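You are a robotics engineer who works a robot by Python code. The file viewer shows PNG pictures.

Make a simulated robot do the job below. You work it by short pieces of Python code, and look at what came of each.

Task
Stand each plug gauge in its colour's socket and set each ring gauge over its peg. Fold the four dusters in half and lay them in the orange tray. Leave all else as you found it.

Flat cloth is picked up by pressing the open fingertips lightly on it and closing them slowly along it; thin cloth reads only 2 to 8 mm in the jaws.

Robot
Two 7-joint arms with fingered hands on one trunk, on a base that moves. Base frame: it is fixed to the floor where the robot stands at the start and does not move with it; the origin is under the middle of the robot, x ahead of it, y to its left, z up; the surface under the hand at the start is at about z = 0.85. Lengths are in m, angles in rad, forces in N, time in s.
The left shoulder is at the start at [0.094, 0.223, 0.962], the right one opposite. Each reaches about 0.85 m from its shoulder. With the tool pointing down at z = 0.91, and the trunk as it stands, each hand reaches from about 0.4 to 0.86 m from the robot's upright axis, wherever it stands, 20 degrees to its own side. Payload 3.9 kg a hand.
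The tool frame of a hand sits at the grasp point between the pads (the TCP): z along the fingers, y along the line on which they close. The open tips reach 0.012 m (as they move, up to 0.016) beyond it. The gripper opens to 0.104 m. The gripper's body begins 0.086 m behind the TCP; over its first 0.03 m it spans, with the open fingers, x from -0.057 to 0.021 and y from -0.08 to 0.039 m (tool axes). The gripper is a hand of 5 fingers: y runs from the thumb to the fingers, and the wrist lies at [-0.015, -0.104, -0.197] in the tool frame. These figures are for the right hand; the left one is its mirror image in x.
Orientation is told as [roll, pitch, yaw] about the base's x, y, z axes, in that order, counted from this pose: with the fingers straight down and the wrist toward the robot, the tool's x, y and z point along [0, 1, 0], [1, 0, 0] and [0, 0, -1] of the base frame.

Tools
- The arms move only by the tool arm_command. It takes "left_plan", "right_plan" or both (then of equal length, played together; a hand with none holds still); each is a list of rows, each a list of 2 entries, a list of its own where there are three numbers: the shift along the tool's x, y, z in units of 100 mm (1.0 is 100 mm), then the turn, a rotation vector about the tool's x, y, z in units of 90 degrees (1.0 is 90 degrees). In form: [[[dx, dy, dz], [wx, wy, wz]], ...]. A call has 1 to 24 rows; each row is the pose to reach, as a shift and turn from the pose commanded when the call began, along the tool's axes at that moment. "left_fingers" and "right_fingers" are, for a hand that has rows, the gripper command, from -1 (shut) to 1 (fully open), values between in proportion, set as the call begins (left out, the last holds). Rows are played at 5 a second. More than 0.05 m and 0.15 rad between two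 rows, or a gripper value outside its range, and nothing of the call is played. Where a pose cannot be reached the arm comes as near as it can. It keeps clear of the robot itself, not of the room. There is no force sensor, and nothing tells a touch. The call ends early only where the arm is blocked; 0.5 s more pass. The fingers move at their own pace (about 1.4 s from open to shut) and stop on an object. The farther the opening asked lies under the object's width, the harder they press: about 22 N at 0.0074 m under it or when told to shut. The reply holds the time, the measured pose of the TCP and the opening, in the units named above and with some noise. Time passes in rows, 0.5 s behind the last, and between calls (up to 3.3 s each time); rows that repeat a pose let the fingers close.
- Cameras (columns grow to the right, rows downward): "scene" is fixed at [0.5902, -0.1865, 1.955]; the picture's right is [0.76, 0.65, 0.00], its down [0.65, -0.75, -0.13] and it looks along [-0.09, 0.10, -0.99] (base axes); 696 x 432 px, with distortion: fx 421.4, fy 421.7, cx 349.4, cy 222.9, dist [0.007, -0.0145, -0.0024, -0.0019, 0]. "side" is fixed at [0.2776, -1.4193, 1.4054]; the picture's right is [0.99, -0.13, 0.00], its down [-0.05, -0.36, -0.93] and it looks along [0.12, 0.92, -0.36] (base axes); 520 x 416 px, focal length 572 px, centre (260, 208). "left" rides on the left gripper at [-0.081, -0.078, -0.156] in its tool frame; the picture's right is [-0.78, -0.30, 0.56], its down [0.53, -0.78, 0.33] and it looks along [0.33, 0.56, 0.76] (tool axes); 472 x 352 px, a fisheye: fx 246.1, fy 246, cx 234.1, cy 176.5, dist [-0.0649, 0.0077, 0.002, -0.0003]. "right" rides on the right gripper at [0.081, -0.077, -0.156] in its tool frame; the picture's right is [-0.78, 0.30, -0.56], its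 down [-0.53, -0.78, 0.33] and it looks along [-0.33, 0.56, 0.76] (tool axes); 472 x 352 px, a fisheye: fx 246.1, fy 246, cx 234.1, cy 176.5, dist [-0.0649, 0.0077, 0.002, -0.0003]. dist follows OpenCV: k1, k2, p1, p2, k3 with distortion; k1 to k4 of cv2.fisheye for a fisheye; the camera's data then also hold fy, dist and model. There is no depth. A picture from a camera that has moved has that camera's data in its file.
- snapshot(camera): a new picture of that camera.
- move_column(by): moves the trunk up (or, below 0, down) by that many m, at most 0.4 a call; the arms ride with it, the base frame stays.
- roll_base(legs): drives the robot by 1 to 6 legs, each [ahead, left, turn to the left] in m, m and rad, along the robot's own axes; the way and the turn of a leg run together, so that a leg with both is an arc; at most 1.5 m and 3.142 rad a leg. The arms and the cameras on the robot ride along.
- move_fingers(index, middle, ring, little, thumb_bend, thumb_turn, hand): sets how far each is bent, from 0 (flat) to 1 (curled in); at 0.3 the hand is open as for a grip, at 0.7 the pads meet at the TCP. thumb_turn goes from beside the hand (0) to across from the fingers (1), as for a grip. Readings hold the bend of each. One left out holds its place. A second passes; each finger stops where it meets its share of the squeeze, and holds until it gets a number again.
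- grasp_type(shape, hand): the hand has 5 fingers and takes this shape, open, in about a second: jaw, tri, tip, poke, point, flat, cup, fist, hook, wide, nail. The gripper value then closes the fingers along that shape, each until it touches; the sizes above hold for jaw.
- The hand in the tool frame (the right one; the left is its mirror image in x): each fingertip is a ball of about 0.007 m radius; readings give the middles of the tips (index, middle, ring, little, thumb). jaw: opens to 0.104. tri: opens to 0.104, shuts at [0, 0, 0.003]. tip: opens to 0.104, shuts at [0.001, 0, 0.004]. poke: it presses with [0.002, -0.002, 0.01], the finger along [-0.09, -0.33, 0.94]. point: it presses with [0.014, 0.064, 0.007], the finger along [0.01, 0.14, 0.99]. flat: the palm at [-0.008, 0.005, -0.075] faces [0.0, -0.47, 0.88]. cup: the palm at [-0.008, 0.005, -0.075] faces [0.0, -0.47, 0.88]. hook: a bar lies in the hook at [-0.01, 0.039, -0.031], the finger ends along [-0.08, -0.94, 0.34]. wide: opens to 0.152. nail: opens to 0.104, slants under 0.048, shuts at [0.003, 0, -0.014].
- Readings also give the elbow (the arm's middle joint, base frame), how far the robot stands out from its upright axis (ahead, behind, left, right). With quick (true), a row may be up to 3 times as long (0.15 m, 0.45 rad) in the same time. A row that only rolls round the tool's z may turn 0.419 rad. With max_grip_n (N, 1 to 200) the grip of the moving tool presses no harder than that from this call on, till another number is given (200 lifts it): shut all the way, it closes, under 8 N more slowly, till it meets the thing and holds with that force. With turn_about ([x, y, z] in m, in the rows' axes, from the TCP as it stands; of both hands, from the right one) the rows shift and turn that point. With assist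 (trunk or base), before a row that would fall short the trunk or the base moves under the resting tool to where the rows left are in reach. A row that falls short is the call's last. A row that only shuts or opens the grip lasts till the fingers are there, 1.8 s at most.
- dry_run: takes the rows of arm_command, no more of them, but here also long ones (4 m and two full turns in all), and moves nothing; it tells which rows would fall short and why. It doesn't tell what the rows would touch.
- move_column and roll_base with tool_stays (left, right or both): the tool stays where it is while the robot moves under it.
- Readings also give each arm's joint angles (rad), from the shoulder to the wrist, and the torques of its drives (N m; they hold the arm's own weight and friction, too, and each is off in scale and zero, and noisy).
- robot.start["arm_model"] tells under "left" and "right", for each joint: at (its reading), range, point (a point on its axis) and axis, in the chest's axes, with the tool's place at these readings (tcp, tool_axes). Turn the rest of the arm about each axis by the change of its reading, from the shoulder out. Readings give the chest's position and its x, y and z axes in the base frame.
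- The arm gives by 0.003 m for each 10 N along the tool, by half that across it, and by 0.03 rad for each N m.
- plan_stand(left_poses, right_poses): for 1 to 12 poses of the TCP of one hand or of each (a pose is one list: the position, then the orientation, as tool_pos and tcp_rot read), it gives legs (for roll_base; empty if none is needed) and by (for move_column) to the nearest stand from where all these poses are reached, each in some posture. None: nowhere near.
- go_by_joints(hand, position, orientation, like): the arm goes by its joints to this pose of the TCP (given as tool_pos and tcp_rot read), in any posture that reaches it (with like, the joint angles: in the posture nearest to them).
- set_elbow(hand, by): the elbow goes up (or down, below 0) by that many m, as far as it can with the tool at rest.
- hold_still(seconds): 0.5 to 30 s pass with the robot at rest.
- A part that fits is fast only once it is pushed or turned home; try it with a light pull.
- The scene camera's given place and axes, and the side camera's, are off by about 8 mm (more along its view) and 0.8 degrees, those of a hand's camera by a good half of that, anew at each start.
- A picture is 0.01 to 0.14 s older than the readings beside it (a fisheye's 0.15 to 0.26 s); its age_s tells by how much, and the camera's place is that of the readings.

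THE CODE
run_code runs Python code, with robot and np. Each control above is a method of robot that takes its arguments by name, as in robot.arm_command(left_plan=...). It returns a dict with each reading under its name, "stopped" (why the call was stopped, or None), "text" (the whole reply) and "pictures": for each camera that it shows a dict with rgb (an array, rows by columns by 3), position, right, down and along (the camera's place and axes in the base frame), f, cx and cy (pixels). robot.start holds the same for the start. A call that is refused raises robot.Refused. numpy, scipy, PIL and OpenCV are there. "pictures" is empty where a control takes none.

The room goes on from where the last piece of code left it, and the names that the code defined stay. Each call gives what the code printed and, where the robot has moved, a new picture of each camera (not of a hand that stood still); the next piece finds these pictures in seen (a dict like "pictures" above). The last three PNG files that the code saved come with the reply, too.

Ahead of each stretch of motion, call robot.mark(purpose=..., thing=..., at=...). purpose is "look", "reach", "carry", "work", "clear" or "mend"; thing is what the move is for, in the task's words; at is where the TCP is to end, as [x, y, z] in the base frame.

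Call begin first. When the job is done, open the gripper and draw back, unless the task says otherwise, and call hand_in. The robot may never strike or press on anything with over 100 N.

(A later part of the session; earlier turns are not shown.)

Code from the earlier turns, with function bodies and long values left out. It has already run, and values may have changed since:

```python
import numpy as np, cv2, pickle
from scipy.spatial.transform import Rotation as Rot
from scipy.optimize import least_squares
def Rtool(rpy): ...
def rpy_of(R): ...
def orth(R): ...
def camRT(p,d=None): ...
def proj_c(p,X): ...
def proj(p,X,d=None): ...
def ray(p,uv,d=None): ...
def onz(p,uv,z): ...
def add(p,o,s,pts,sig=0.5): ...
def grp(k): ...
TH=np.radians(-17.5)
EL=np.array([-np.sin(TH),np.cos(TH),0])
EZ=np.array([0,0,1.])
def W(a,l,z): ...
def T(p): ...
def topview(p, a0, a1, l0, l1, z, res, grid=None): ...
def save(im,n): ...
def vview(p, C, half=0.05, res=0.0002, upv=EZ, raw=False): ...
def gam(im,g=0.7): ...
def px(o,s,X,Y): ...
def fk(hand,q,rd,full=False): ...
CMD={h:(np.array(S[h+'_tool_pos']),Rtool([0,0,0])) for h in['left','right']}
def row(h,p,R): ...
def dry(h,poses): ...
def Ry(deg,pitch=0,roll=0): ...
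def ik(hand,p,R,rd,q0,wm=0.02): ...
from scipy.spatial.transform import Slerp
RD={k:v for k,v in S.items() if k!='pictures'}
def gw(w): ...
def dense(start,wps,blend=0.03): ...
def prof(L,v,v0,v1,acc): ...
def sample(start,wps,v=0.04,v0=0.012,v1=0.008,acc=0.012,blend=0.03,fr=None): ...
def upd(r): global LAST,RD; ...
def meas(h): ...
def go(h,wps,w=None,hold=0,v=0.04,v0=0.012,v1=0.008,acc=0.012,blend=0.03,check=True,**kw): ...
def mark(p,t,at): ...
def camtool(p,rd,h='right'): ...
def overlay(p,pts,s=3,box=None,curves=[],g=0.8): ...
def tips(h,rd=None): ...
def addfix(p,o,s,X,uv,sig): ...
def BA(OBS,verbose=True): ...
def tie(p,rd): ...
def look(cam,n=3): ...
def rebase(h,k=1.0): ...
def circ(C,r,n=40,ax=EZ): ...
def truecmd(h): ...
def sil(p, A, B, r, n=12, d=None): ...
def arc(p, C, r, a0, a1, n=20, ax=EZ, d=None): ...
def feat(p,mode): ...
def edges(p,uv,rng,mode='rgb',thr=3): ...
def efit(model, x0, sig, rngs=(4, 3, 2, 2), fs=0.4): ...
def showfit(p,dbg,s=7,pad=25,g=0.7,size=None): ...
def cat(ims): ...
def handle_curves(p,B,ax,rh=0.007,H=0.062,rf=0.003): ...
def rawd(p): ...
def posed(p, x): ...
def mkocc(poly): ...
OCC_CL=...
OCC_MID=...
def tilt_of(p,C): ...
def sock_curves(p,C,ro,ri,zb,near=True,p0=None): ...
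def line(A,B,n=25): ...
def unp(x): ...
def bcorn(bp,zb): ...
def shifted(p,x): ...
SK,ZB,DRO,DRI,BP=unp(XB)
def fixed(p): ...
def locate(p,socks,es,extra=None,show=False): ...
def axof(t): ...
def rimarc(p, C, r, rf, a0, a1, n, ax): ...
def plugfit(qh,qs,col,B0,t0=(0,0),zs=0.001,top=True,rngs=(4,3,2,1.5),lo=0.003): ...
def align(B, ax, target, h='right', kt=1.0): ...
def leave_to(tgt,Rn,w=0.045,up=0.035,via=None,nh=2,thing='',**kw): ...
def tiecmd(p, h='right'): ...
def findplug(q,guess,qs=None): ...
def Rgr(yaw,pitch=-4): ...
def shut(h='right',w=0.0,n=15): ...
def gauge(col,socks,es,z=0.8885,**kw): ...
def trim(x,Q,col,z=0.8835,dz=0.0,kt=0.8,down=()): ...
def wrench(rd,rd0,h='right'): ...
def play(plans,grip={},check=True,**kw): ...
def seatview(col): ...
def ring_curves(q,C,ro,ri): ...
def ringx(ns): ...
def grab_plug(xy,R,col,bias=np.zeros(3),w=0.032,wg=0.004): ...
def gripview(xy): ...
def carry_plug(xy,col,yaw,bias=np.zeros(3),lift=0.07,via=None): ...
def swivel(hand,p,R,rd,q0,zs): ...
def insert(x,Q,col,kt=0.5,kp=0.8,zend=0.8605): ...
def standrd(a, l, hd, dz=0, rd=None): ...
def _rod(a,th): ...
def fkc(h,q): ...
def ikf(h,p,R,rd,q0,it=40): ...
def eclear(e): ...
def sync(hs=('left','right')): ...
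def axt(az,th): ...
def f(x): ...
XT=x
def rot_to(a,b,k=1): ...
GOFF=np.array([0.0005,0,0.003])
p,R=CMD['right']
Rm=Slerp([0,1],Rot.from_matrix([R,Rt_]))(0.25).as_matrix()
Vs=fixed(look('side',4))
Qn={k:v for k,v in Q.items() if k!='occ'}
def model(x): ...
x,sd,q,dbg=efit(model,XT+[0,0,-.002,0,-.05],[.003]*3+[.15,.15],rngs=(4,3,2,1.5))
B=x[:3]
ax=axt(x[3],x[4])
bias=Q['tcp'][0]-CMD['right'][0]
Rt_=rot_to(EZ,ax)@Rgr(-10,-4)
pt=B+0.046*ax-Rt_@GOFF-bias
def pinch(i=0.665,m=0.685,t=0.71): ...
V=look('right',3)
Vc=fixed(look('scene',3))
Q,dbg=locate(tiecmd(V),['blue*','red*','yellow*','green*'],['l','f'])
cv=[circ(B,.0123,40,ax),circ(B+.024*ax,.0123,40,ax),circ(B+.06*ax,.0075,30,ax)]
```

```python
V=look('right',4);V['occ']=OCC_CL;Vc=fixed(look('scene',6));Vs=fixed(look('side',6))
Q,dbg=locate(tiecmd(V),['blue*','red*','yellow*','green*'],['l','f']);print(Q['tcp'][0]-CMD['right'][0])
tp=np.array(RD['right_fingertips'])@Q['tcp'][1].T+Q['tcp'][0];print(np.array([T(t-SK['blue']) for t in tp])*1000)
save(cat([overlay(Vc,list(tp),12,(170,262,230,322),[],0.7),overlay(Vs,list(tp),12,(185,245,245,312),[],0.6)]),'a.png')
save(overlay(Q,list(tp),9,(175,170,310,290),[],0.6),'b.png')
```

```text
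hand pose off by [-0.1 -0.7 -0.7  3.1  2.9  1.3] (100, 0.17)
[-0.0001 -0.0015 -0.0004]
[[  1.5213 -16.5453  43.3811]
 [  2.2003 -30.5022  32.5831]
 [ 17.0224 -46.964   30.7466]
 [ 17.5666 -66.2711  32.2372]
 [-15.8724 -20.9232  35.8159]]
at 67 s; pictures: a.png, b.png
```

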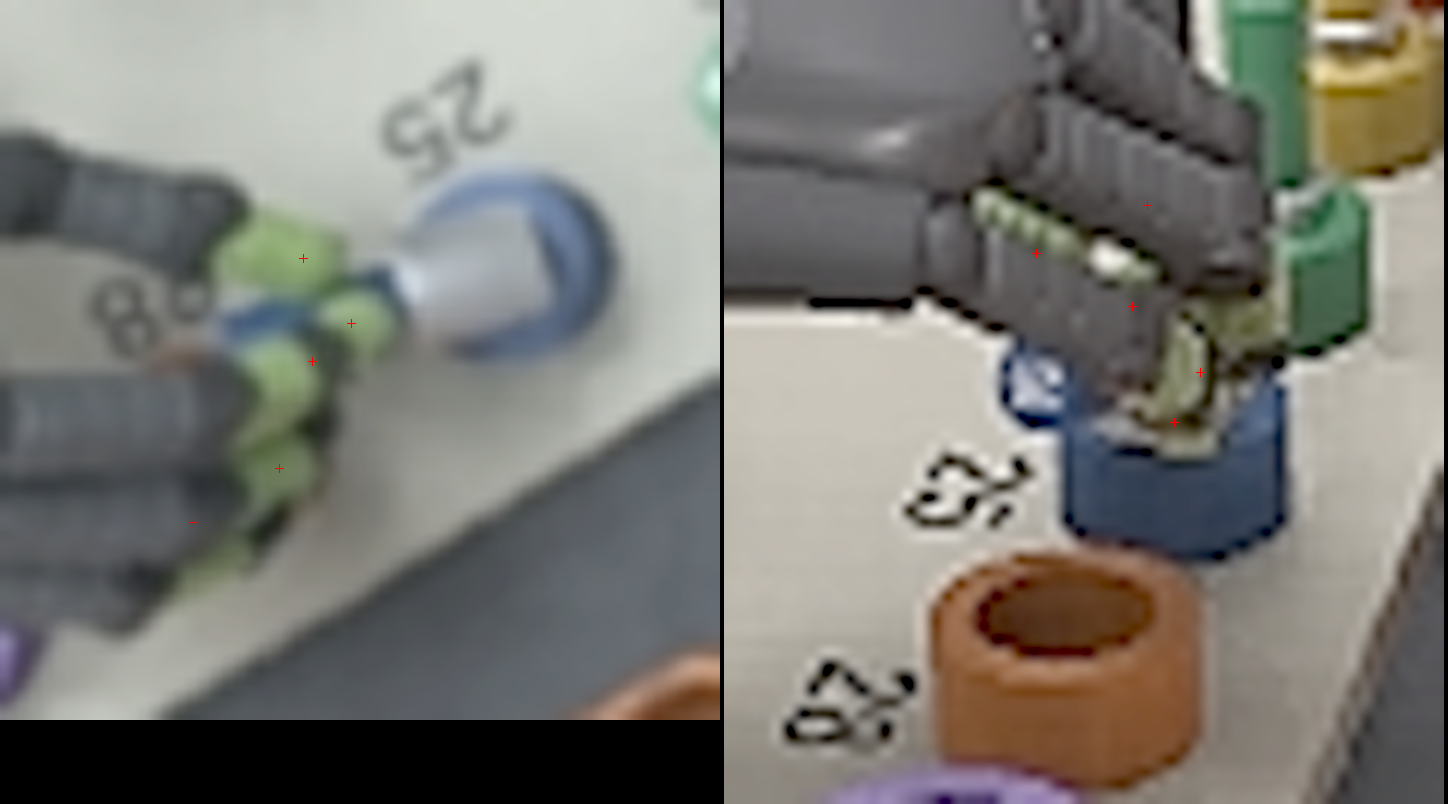

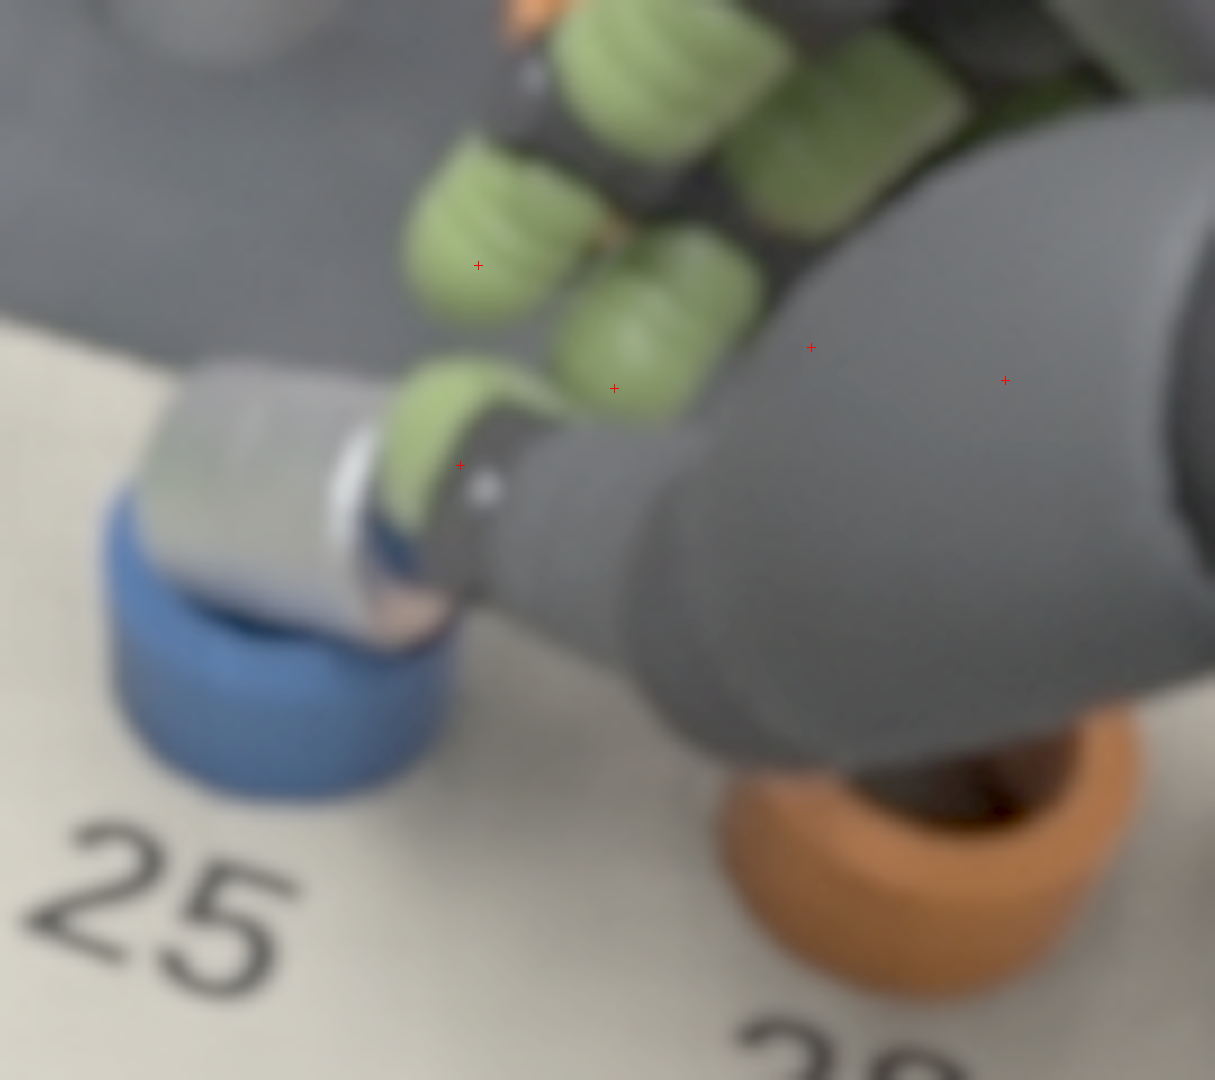

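```python
Qn={k:v for k,v in Q.items() if k!='occ'}
o1=px((185,245),12,1037-724,382);o2=px((170,262),12,222,325);o3=px((170,262),12,530,262);o4=px((175,170),9,215,470);o5=px((175,170),9,410,515)
def f(x):
    B=x[:3];ax=axt(x[3],x[4]);return np.r_[proj(Vs,B+.062*ax)[0]-o1,proj(Vc,B+.062*ax)[0]-o2,proj(Vc,B+.003*ax)[0]-o3,(proj(Q,B+.002*ax)[0]-o4)/3,(proj(Q,B+.023*ax)[0]-o5)/3]
s=least_squares(f,np.r_[SK['blue']+.008*EZ,-1.9,1.2],x_scale=[.001]*3+[.02,.02]);print(T(s.x[:3]-SK['blue'])*1000,np.degrees(s.x[3:]),s.fun.round(1))
def model(x):
    B=x[:3];ax=axt(x[3],x[4]);rb=0.0123;o=[]
    o+=[(Qn,proj(Q,rimarc(Q,B+.002*ax,rb,.002,-85,85,20,ax)),'rgb')]
    o+=[(Qn,proj(Q,c),'rgb') for c in sil(Q,B+.004*ax,B+.02*ax,rb,7)]
    o+=[(Vc,proj(Vc,c),'rgb') for c in sil(Vc,B+.003*ax,B+.016*ax,rb,6)]
    o+=[(Vs,proj(Vs,rimarc(Vs,B+.0585*ax,.0075,.003,120,240,8,ax)),'rgb')]
    return o
x,sd,q,dbg=efit(model,s.x,[.002]*3+[.02,.02],rngs=(3,2,1.5));print(T(x[:3]-SK['blue'])*1000,np.degrees(x[3:]),sd,q)
XT=x;B=x[:3];ax=axt(x[3],x[4])
for s_ in(0.012,0.036,0.062):print(s_,T(B+s_*ax-SK['blue'])*1000)
cv=[circ(B,.0123,40,ax),circ(B+.024*ax,.0123,40,ax),circ(B+.06*ax,.0075,30,ax)]
save(cat([overlay(Vc,[],9,(170,262,230,322),cv,0.7),overlay(Vs,[],9,(195,255,245,302),cv,0.6),overlay(Q,[],7,(180,195,270,275),cv,0.6)]),'a.png')
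```

```text
[ 4.6878 10.1622  2.8981] [-106.3499   68.2061] [-1.  -0.1  0.5  1.2 -0.1  0.3  0.3  0.2 -1.1 -0.2]
[2.7572 9.5025 4.5183] [-104.9945   68.1966] [0.0005 0.0002 0.0005 0.0137 0.0112] (47, 0.25)
0.012 [-0.1254 -1.2597  8.9754]
0.036 [ -5.8906 -22.7841  17.8896]
0.062 [-12.1363 -46.1022  27.5466]
at 67 s; pictures: a.png
```

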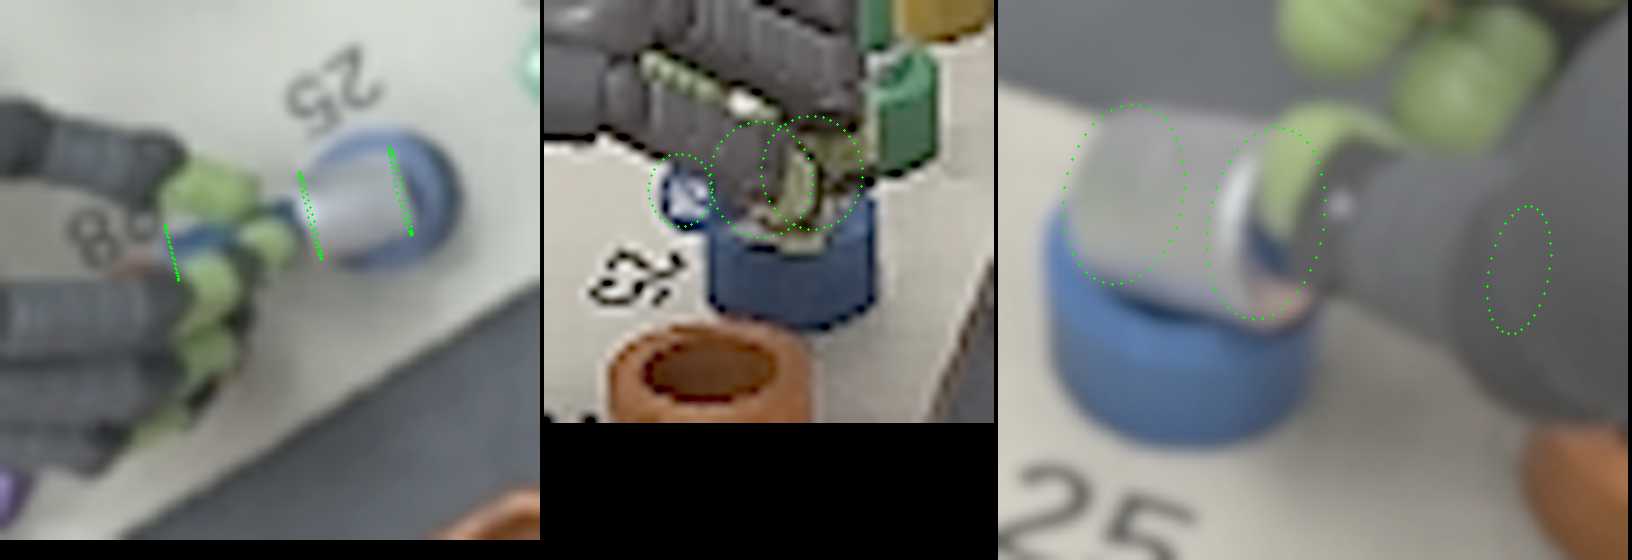

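```python
r=robot.move_fingers(index=0.56,middle=0.56,thumb_bend=0.56,ring=0.3,little=0.3,hand='right');upd(r);print(RD['right_fingertips'])
def lyingfit(XT,hand=True,scene=True,side=False,hs=(.03,.058),occ=OCC_MID):
    global Q,Vc,Vs
    V=look('right',4);V['occ']=occ;Vc=fixed(look('scene',5));Vs=fixed(look('side',4))
    Q,dbg=locate(tiecmd(V),['blue*','red*','yellow*','green*'],['l','f']);print('bias',Q['tcp'][0]-CMD['right'][0])
    Qn={k:v for k,v in Q.items() if k!='occ'}
    def model(x):
        B=x[:3];ax=axt(x[3],x[4]);rb=0.0123;o=[]
        o+=[(Qn,proj(Q,rimarc(Q,B+.002*ax,rb,.002,-85,85,20,ax)),'rgb')]
        o+=[(Qn,proj(Q,c),'rgb') for c in sil(Q,B+.004*ax,B+.02*ax,rb,7)]
        o+=[(Vc,proj(Vc,c),'rgb') for c in sil(Vc,B+.003*ax,B+.016*ax,rb,6)]
        o+=[(Vc,proj(Vc,c),'chroma') for c in sil(Vc,B+.03*ax,B+.058*ax,.0073,8)]
        if hand: o+=[(Qn,proj(Q,c),'chroma') for c in sil(Q,B+hs[0]*ax,B+hs[1]*ax,.0074,8)]
        if side: o+=[(Vs,proj(Vs,rimarc(Vs,B+.0585*ax,.0075,.003,120,240,8,ax)),'rgb')]
        return o
    x,sd,q,dbg=efit(model,XT,[.002]*3+[.04,.04],rngs=(3,2,1.5));print(T(x[:3]-SK['blue'])*1000,np.degrees(x[3:]),sd,q)
    B=x[:3];ax=axt(x[3],x[4]);cv=[circ(B,.0123,40,ax),circ(B+.024*ax,.0123,40,ax),circ(B+.06*ax,.0075,30,ax)]
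    tp=np.array(RD['right_fingertips'])@Q['tcp'][1].T+Q['tcp'][0]
    save(cat([overlay(Vc,list(tp),9,(170,262,230,322),cv,0.7),overlay(Vs,[],9,(195,250,245,302),cv,0.6),overlay(Q,list(tp),6,(170,170,290,275),cv,0.6)]),'a.png')
    return x
x=lyingfit(XT,hand=False,side=True)
```

```text
[[0.0064, 0.0241, 0.0037], [-0.0106, 0.0199, 0.0026], [-0.0267, 0.0475, 0.002], [-0.0415, 0.0464, -0.0148], [-0.0015, -0.0261, 0.0026]]
hand pose off by [-0.6 -0.9 -0.1  2.2  3.1  0.7] (96, 0.14)
bias [-0.0007 -0.0017  0.0002]
[1.7588 9.4002 5.3796] [-101.9953   70.1085] [0.0005 0.0002 0.0005 0.0115 0.0105] (60, 0.16)
at 69 s; pictures: scene, right, side, a.png
```

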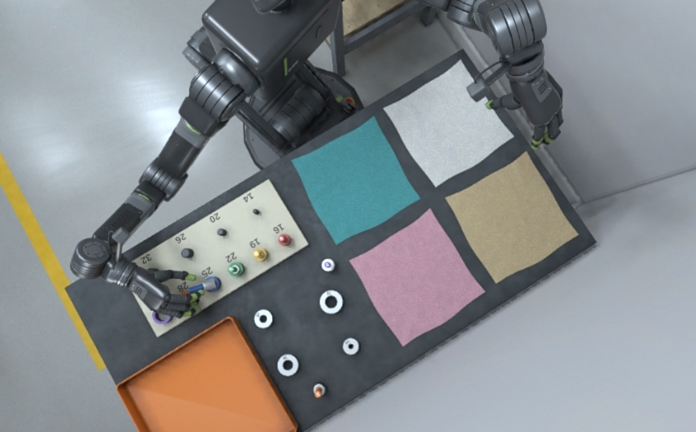

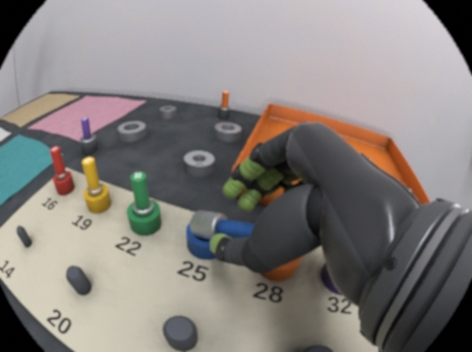

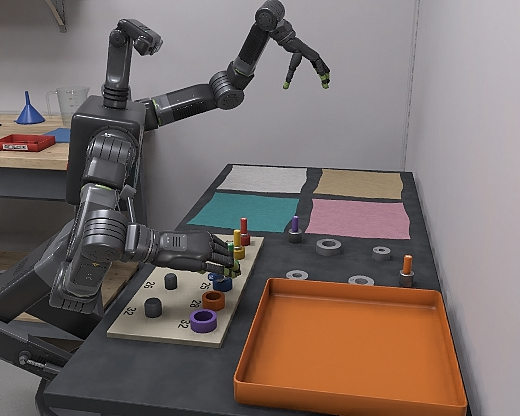

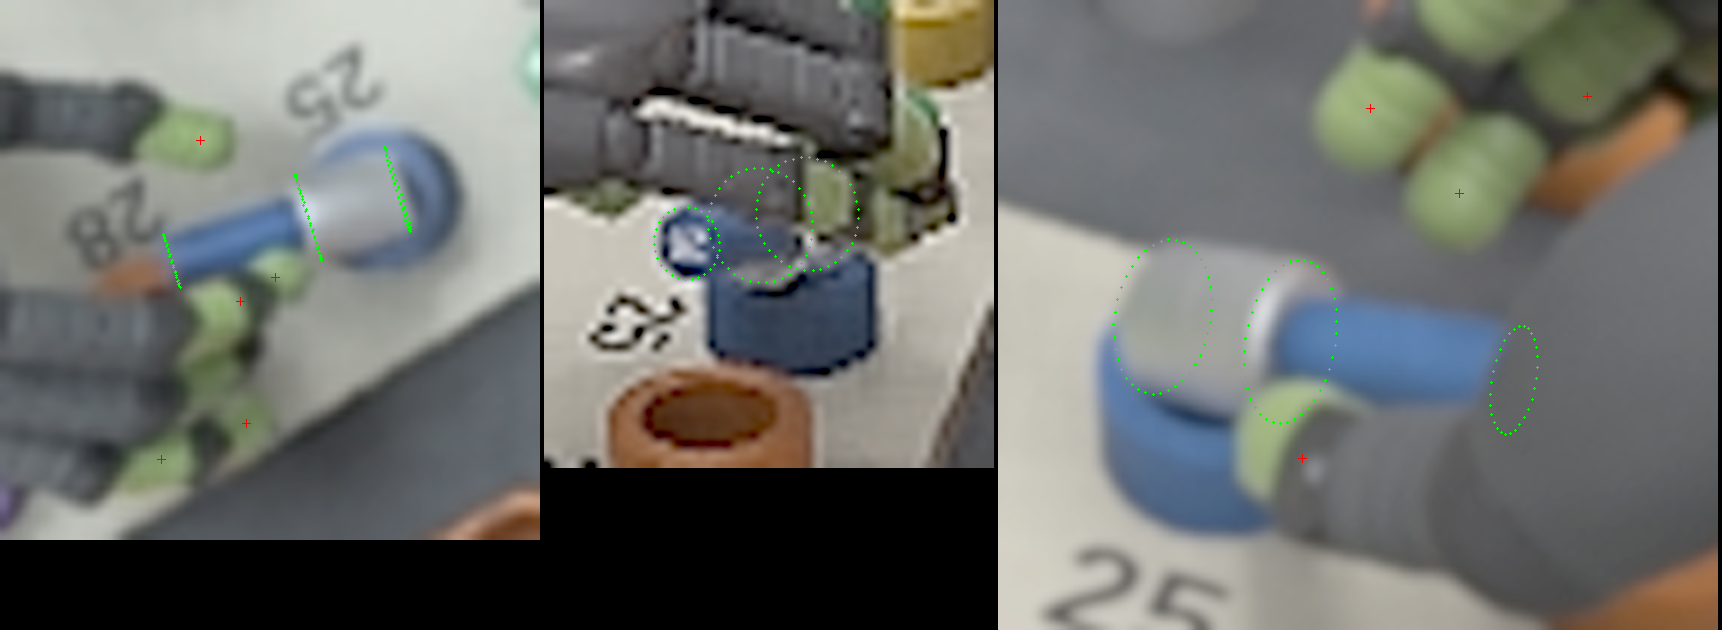

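```python
XT=lyingfit(x,hand=True,side=True,hs=(.028,.05))
B=XT[:3];ax=axt(XT[3],XT[4]);bias=Q['tcp'][0]-CMD['right'][0]
azb=np.degrees(XT[3]+TH)
def lygrip(tilt=42,dy=0):
    return rot_to(EZ,axt(XT[3],np.radians(tilt)))@Rgr(azb+90+dy,-3)
for dy in(0,10):
    Rl=lygrip(42,dy);pl_=B+0.041*ax-Rl@np.array([0.0025,0,0.003])
    q,e,m,j,pts=ikf('right',pl_,Rl,RD,np.array(RD['right_joint angles']))
    tp=np.array([[.006,.024,.004],[-.011,.02,.004],[-.028,.059,0],[-.043,.057,-.019],[0,-.026,.003],[-.058,0,-.1]])@Rl.T+pl_
    print(dy,q.round(2),round(e,3),'elbow',T(pts[3]).round(3),'wrist',T(pts[5]).round(3),dry('right',[(pl_,Rl)])[:60].split('\n')[0]);print((np.array([T(t-SK['blue']) for t in tp])*1000).round(0).tolist(),Rl.T@ax)
```

```text
hand pose off by [-0.6 -0.9 -0.2  2.3  3.1  0.6] (96, 0.14)
bias [-0.0006 -0.0017  0.0001]
[1.3927 9.325  5.6829] [-101.5119   70.3664] [0.0004 0.0002 0.0004 0.01   0.0091] (69, 0.14)
0 [-0.37  0.85  1.42  1.66  1.64 -1.55  0.22] 0.0 elbow [ 0.087 -0.324  0.863] wrist [ 0.297 -0.459  1.034] every row is in reach
[[18.0, -31.0, 22.0], [11.0, -42.0, 10.0], [46.0, -66.0, 4.0], [38.0, -89.0, 8.0], [-32.0, -24.0, 17.0], [-34.0, -139.0, 55.0]] [-0.4751  0.0461 -0.8787]
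10 [-0.34  0.86  1.41  1.59  1.73 -1.55  0.02] 0.0 elbow [ 0.092 -0.322  0.859] wrist [ 0.299 -0.475  1.02 ] every row is in reach
[[17.0, -28.0, 25.0], [14.0, -40.0, 13.0], [52.0, -60.0, 11.0], [47.0, -83.0, 15.0], [-32.0, -28.0, 14.0], [-24.0, -141.0, 55.0]] [-0.4679 -0.0363 -0.883 ]
at 69 s; pictures: scene, side, a.png
```

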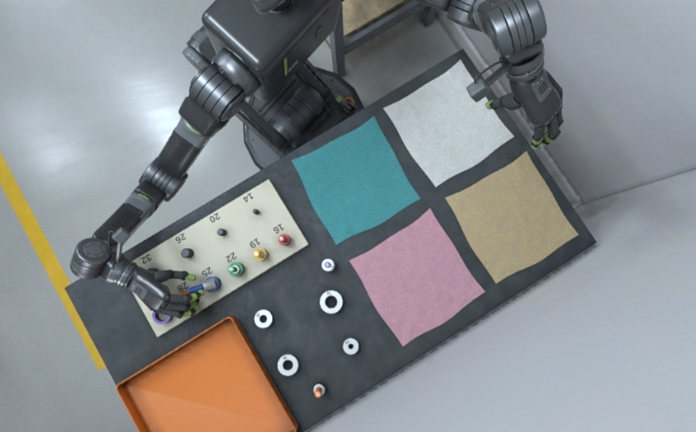

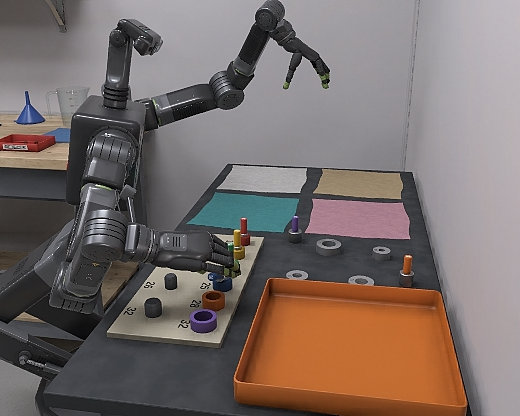

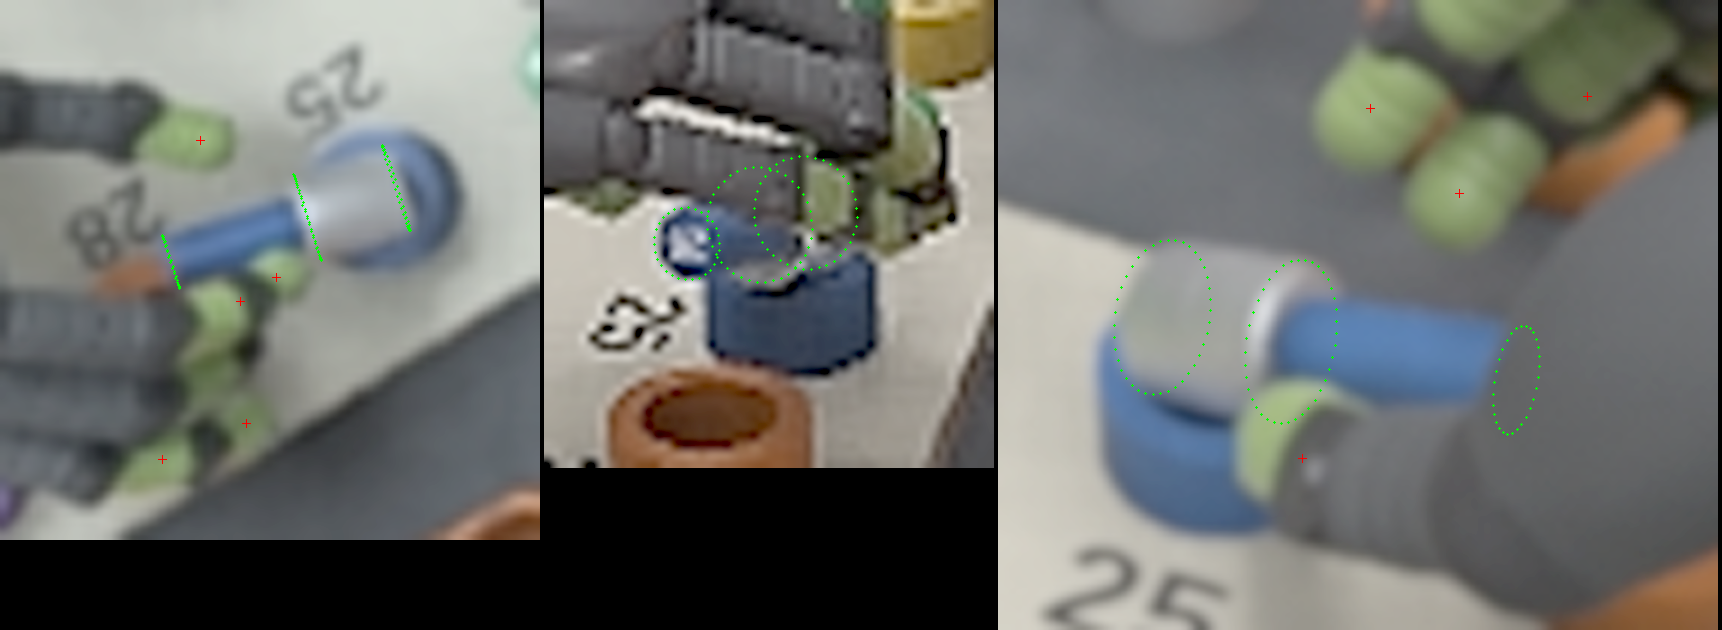

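```python
Rl=lygrip(42,4);pl_=B+0.041*ax-Rl@np.array([0.0025,0,0.003])-bias
p,R=CMD['right'];wps=[(pl_+0.016*EZ,Rl),(pl_,Rl)]
ps=sample((p,R),wps,v=0.025,v0=0.012,v1=0.004,acc=0.005,blend=0.01)
F=np.array([[.006,.0255,.004],[-.011,.0255,.004],[0,-.026,.003]])
def gaps(F,p,R):
    d=F@R.T+p-B;s=np.clip(d@ax,0.024,0.062);return (np.linalg.norm(d-s[:,None]*ax,axis=1)-0.0145)*1000
print([gaps(F,p+bias,R).round(0).tolist() for p,R in ps])
assert min(gaps(F,p+bias,R).min() for p,R in ps)>4
play({'right':ps})
XT=lyingfit(XT,hand=True,side=False,hs=(.03,.05))
B=XT[:3];ax=axt(XT[3],XT[4]);pt,Rq=Q['tcp']
c=Rq.T@(B-pt);a_=Rq.T@ax;c=c+a_*(0.003-c[2])/a_[2];print('handle in tool',c,a_,RD['right_fingertips'])
```

```text
[[21.0, 15.0, 15.0], [20.0, 14.0, 15.0], [19.0, 13.0, 14.0], [19.0, 13.0, 14.0], [18.0, 12.0, 14.0], [16.0, 12.0, 12.0], [12.0, 13.0, 11.0], [11.0, 14.0, 12.0]]
right n 8 pos [ 0.315  -0.4616  0.9018] err mm [ 1.2 -1.9  0.8] rot err [-0.1  -0.04  0.25] w 0.0364 elbow [ 0.119 -0.31   0.842]
hand pose off by [ 0.2 -1.2  0.5  0.8  1.8  2.6] (104, 0.12)
bias [ 0.0002 -0.002   0.0009]
[1.4302 9.2417 5.157 ] [-101.8007   69.8181] [0.0004 0.0002 0.0006 0.0099 0.0133] (68, 0.16)
handle in tool [ 0.0016 -0.0011  0.003 ] [-0.466   0.0074 -0.8847] [[0.0067, 0.0251, 0.0042], [-0.011, 0.0256, 0.0043], [-0.0284, 0.0589, 0.0002], [-0.0415, 0.0519, -0.0168], [-0.0015, -0.0261, 0.0026]]
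at 71 s; pictures: scene, right, side, a.png
```

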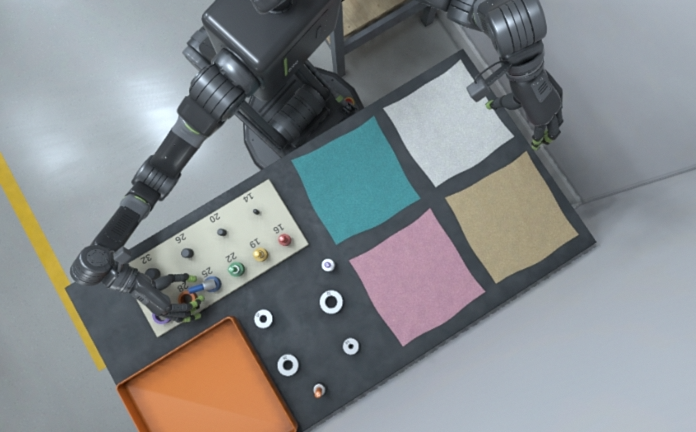

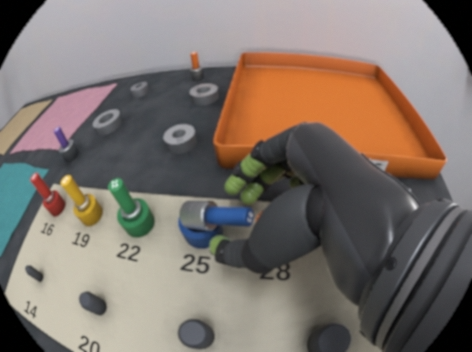

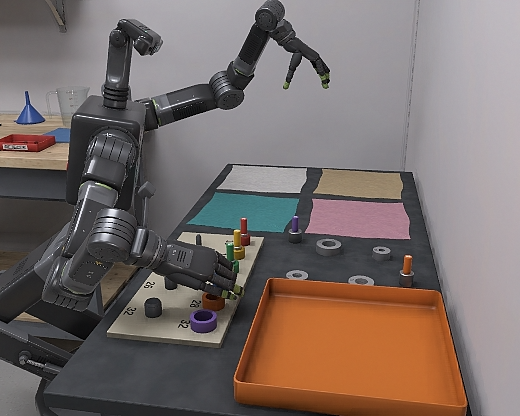

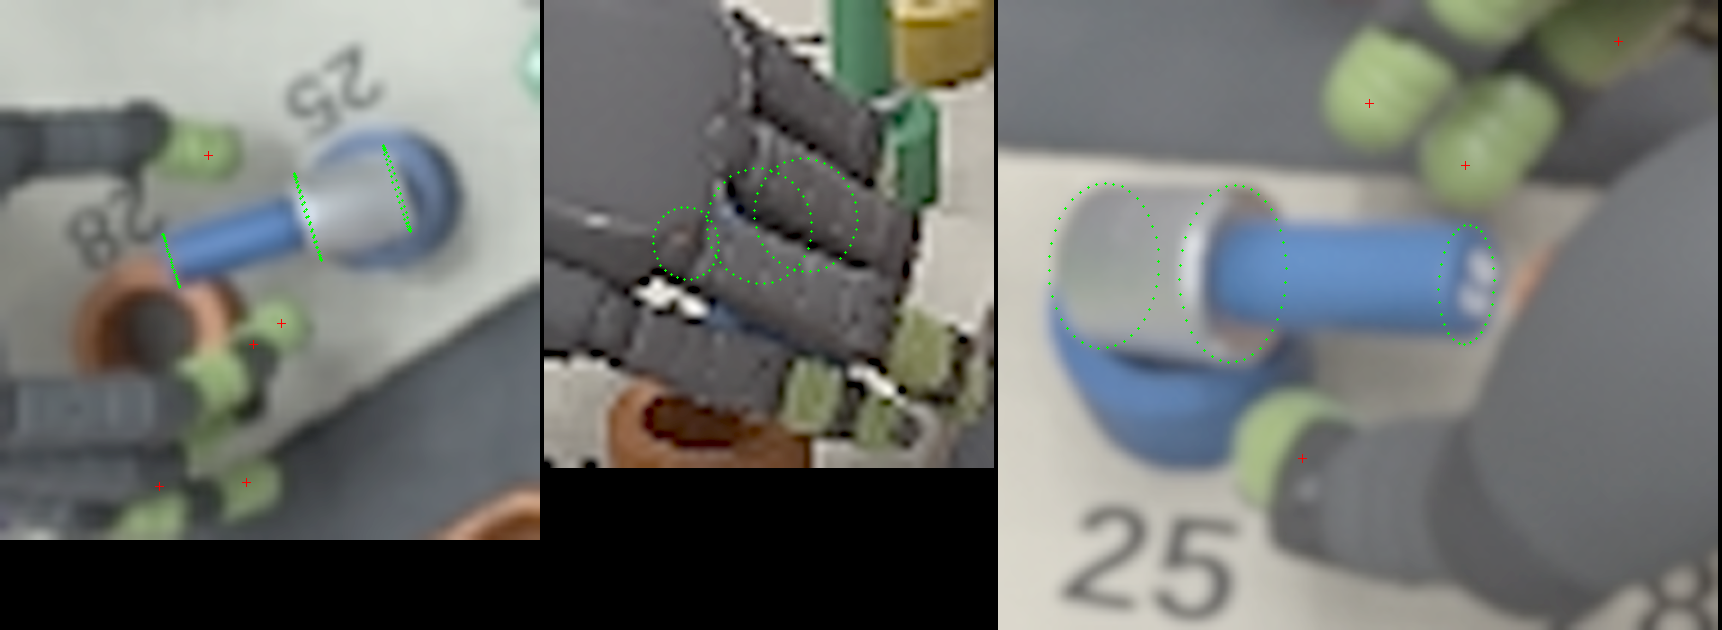

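```python
pinch(0.645,0.68,0.625)
XT2=lyingfit(XT,hand=False,side=False,occ=OCC_CL)
```

```text
pinch w 0.0194 [[0.006, 0.0147, 0.0038], [-0.0112, 0.013, 0.0052], [0.0004, -0.018, 0.0036]] [0.63, 0.65, 0.3, 0.37, 0.63, 1.0] 72.0
hand pose off by [ 0.  -1.4 -0.4 -0.   2.6  2.9] (100, 0.1)
bias [ 0.0001 -0.0021  0.0001]
[1.2816 8.9379 5.7763] [-101.8674   69.8316] [0.0005 0.0002 0.0006 0.0111 0.0221] (54, 0.11)
at 72 s; pictures: scene, right, side, a.png
```

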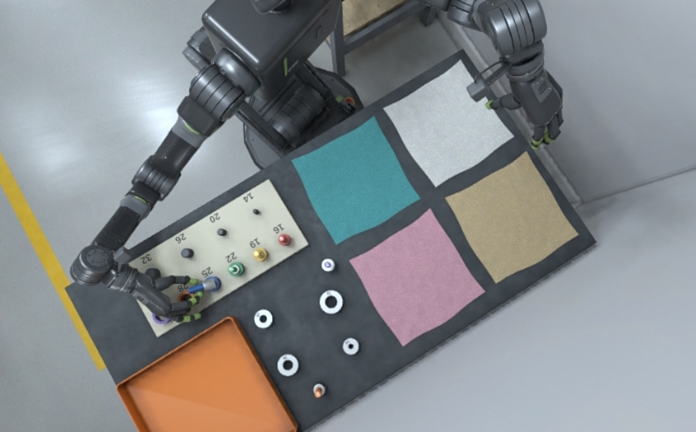

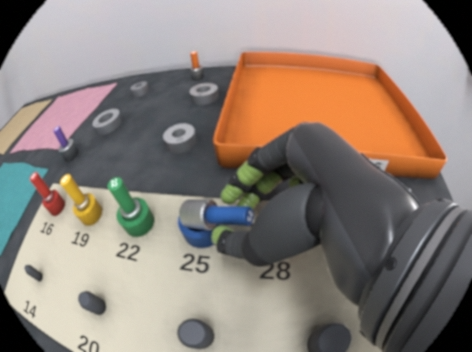

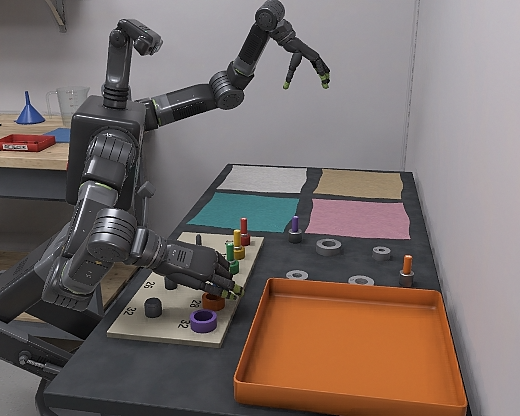

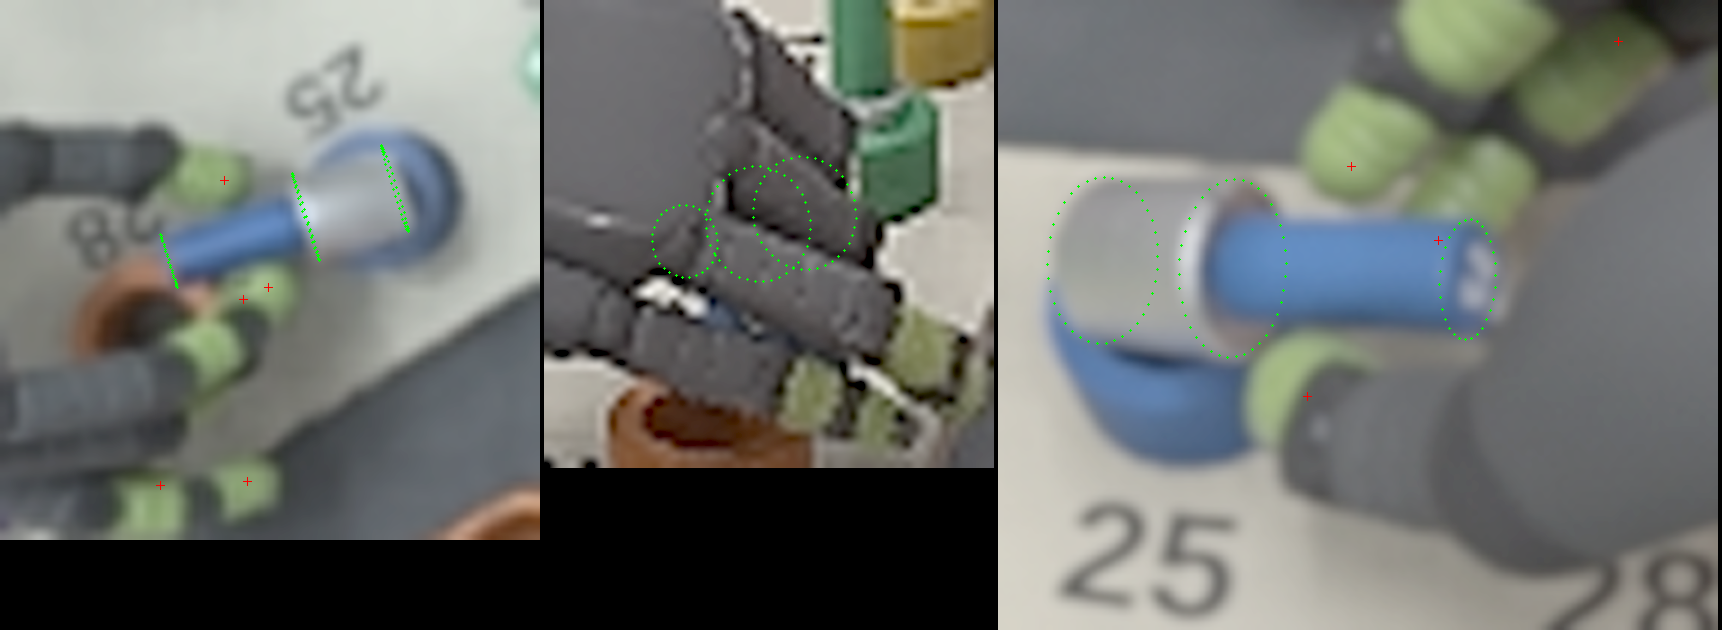

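```python
pinch(0.68,0.715,0.70)
XT2=lyingfit(XT,hand=False,side=False,occ=OCC_CL)
```

```text
pinch w 0.0103 [[0.0062, 0.0167, 0.0057], [-0.0097, 0.0025, 0.0016], [-0.001, -0.008, 0.0025]] [0.6, 0.72, 0.3, 0.37, 0.72, 1.0] 73.1
hand pose off by [-0.4 -1.5 -0.2  0.2  2.2  2.8] (100, 0.1)
bias [-0.0004 -0.0023  0.0004]
[-0.09    8.6832  5.017 ] [-93.9723  67.8369] [0.0005 0.0002 0.0006 0.0137 0.0234] (53, 0.28)
at 73 s; pictures: scene, right, side, a.png
```

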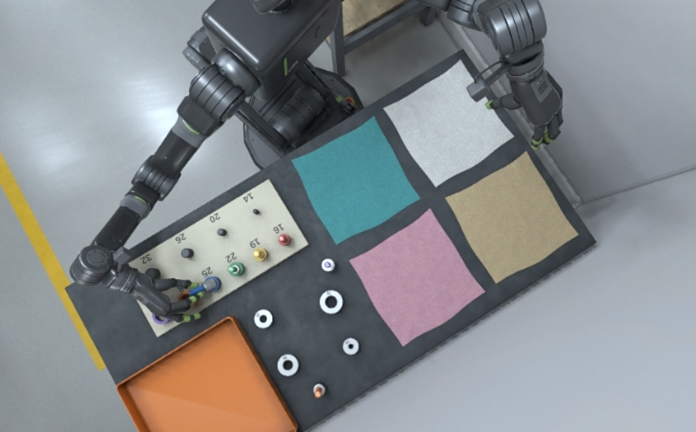

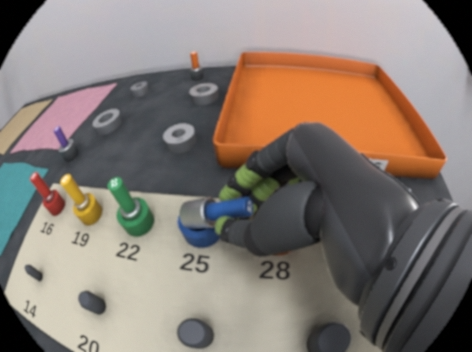

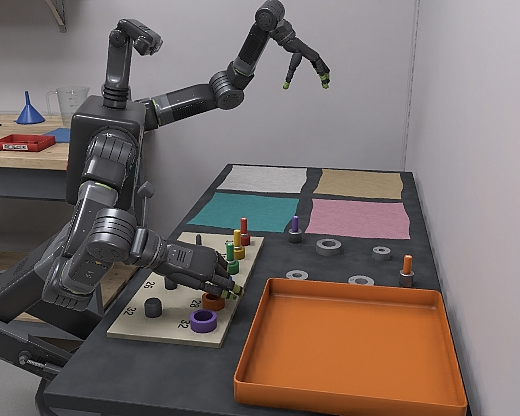

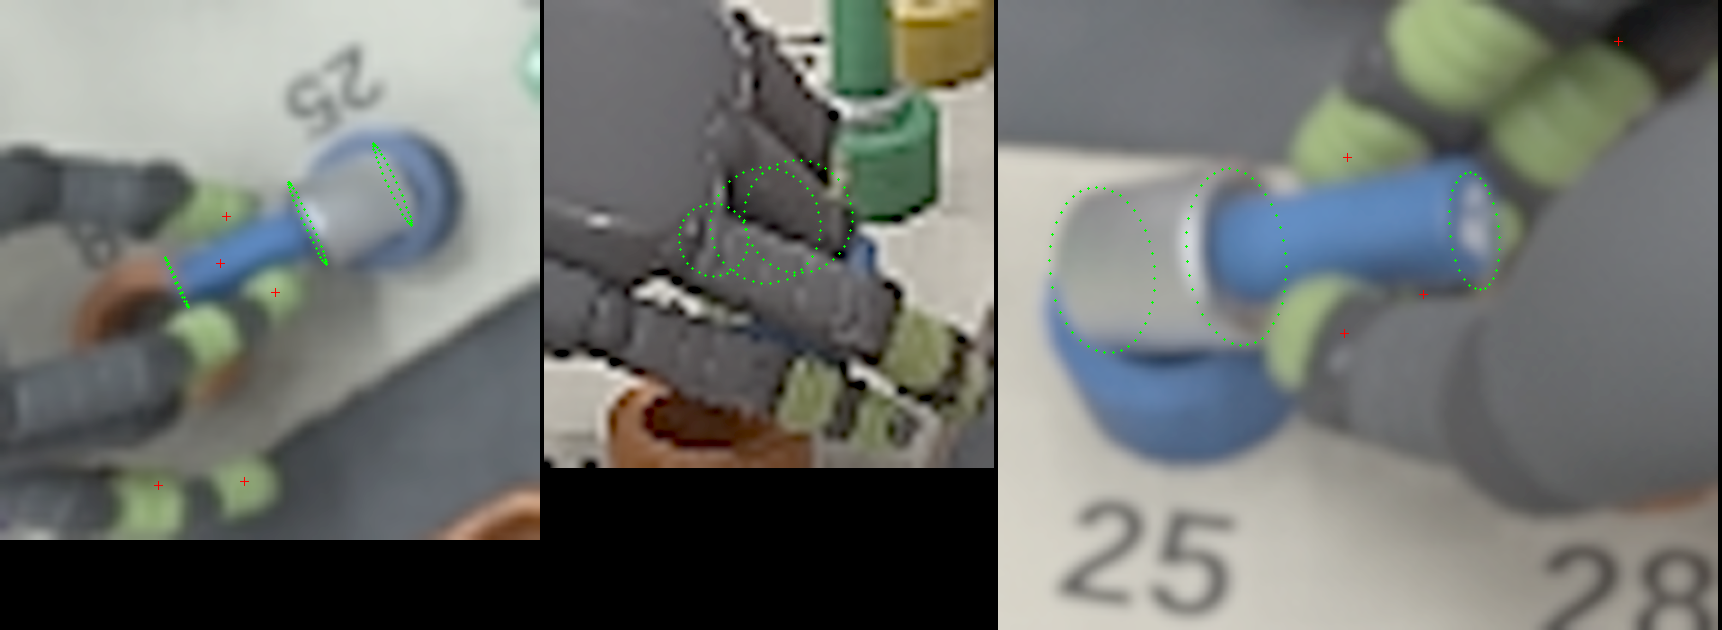

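```python
B=XT2[:3];ax=axt(XT2[3],XT2[4]);p,R=CMD['right'];pt=Q['tcp'][0]
def pose_for(k,Bt,yaw=0):
    Rd=Rot.from_euler('z',yaw,degrees=True).as_matrix()@rot_to(ax,EZ,k);return (Bt+Rd@(pt-B)+(p-pt),Rd@R)
S_=SK['blue']
wps=[pose_for(0.03,B+0.014*EZ),pose_for(0.5,S_+0.022*EZ,5),pose_for(1,S_+0.012*EZ,10),pose_for(1,S_+0.008*EZ,10)]
q=np.array(RD['right_joint angles'])
for w_ in wps+[pose_for(1,S_-0.021*EZ,10)]:
    q,e,m,j,pts=ikf('right',*w_,RD,q);print(q.round(2),T(pts[3]).round(3),round(eclear(pts[3]),3))
mark('mend','blue plug gauge upright over its socket',wps[-1][0])
go('right',wps,v=0.04,v0=0.008,v1=0.006,acc=0.012,blend=0.02)
print(np.array(RD['right_fingertips'])[[0,1,4]].tolist())
x,Q,Vs=gauge('blue',['blue*','orange','red*','yellow*','green*'],['l','n'],z=0.889)
```

```text
[-0.36  0.88  1.44  1.66  1.66 -1.56  0.17] [ 0.093 -0.328  0.868] 0.158
[-0.38  0.98  1.46  1.91  1.36 -1.64  0.06] [ 0.109 -0.341  0.893] 0.145
[-0.37  0.96  1.31  2.29  0.95 -1.66 -0.07] [ 0.109 -0.338  0.886] 0.143
[-0.37  0.95  1.31  2.29  0.94 -1.65 -0.07] [ 0.107 -0.336  0.883] 0.145
[-0.37  0.87  1.24  2.31  0.88 -1.58 -0.1 ] [ 0.092 -0.326  0.865] 0.158
right n 13 pos [ 0.3261 -0.4322  0.9342] err mm [ 0.  -0.9  0.9] rot err [0.08 0.07 0.17] w 0.0103 elbow [ 0.099 -0.34   0.891]
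[[0.0062, 0.0167, 0.0057], [-0.0108, 0.0047, 0.0022], [-0.0014, -0.0064, 0.001]]
hand pose off by [-0.2 -1.  -0.2  2.  -1.3  1.1] (77, 0.13)
[ 0.3262 -0.433   0.889   0.0854 -0.0175  0.0002 -0.0002] (47, 0.28)
off mm [-3.4  -0.33  7.84] tilt deg [ 4.9 -1. ] tcp-cmd [-0.6 -1.3  0.3]
at 76 s; pictures: scene, right, side, a.png
```

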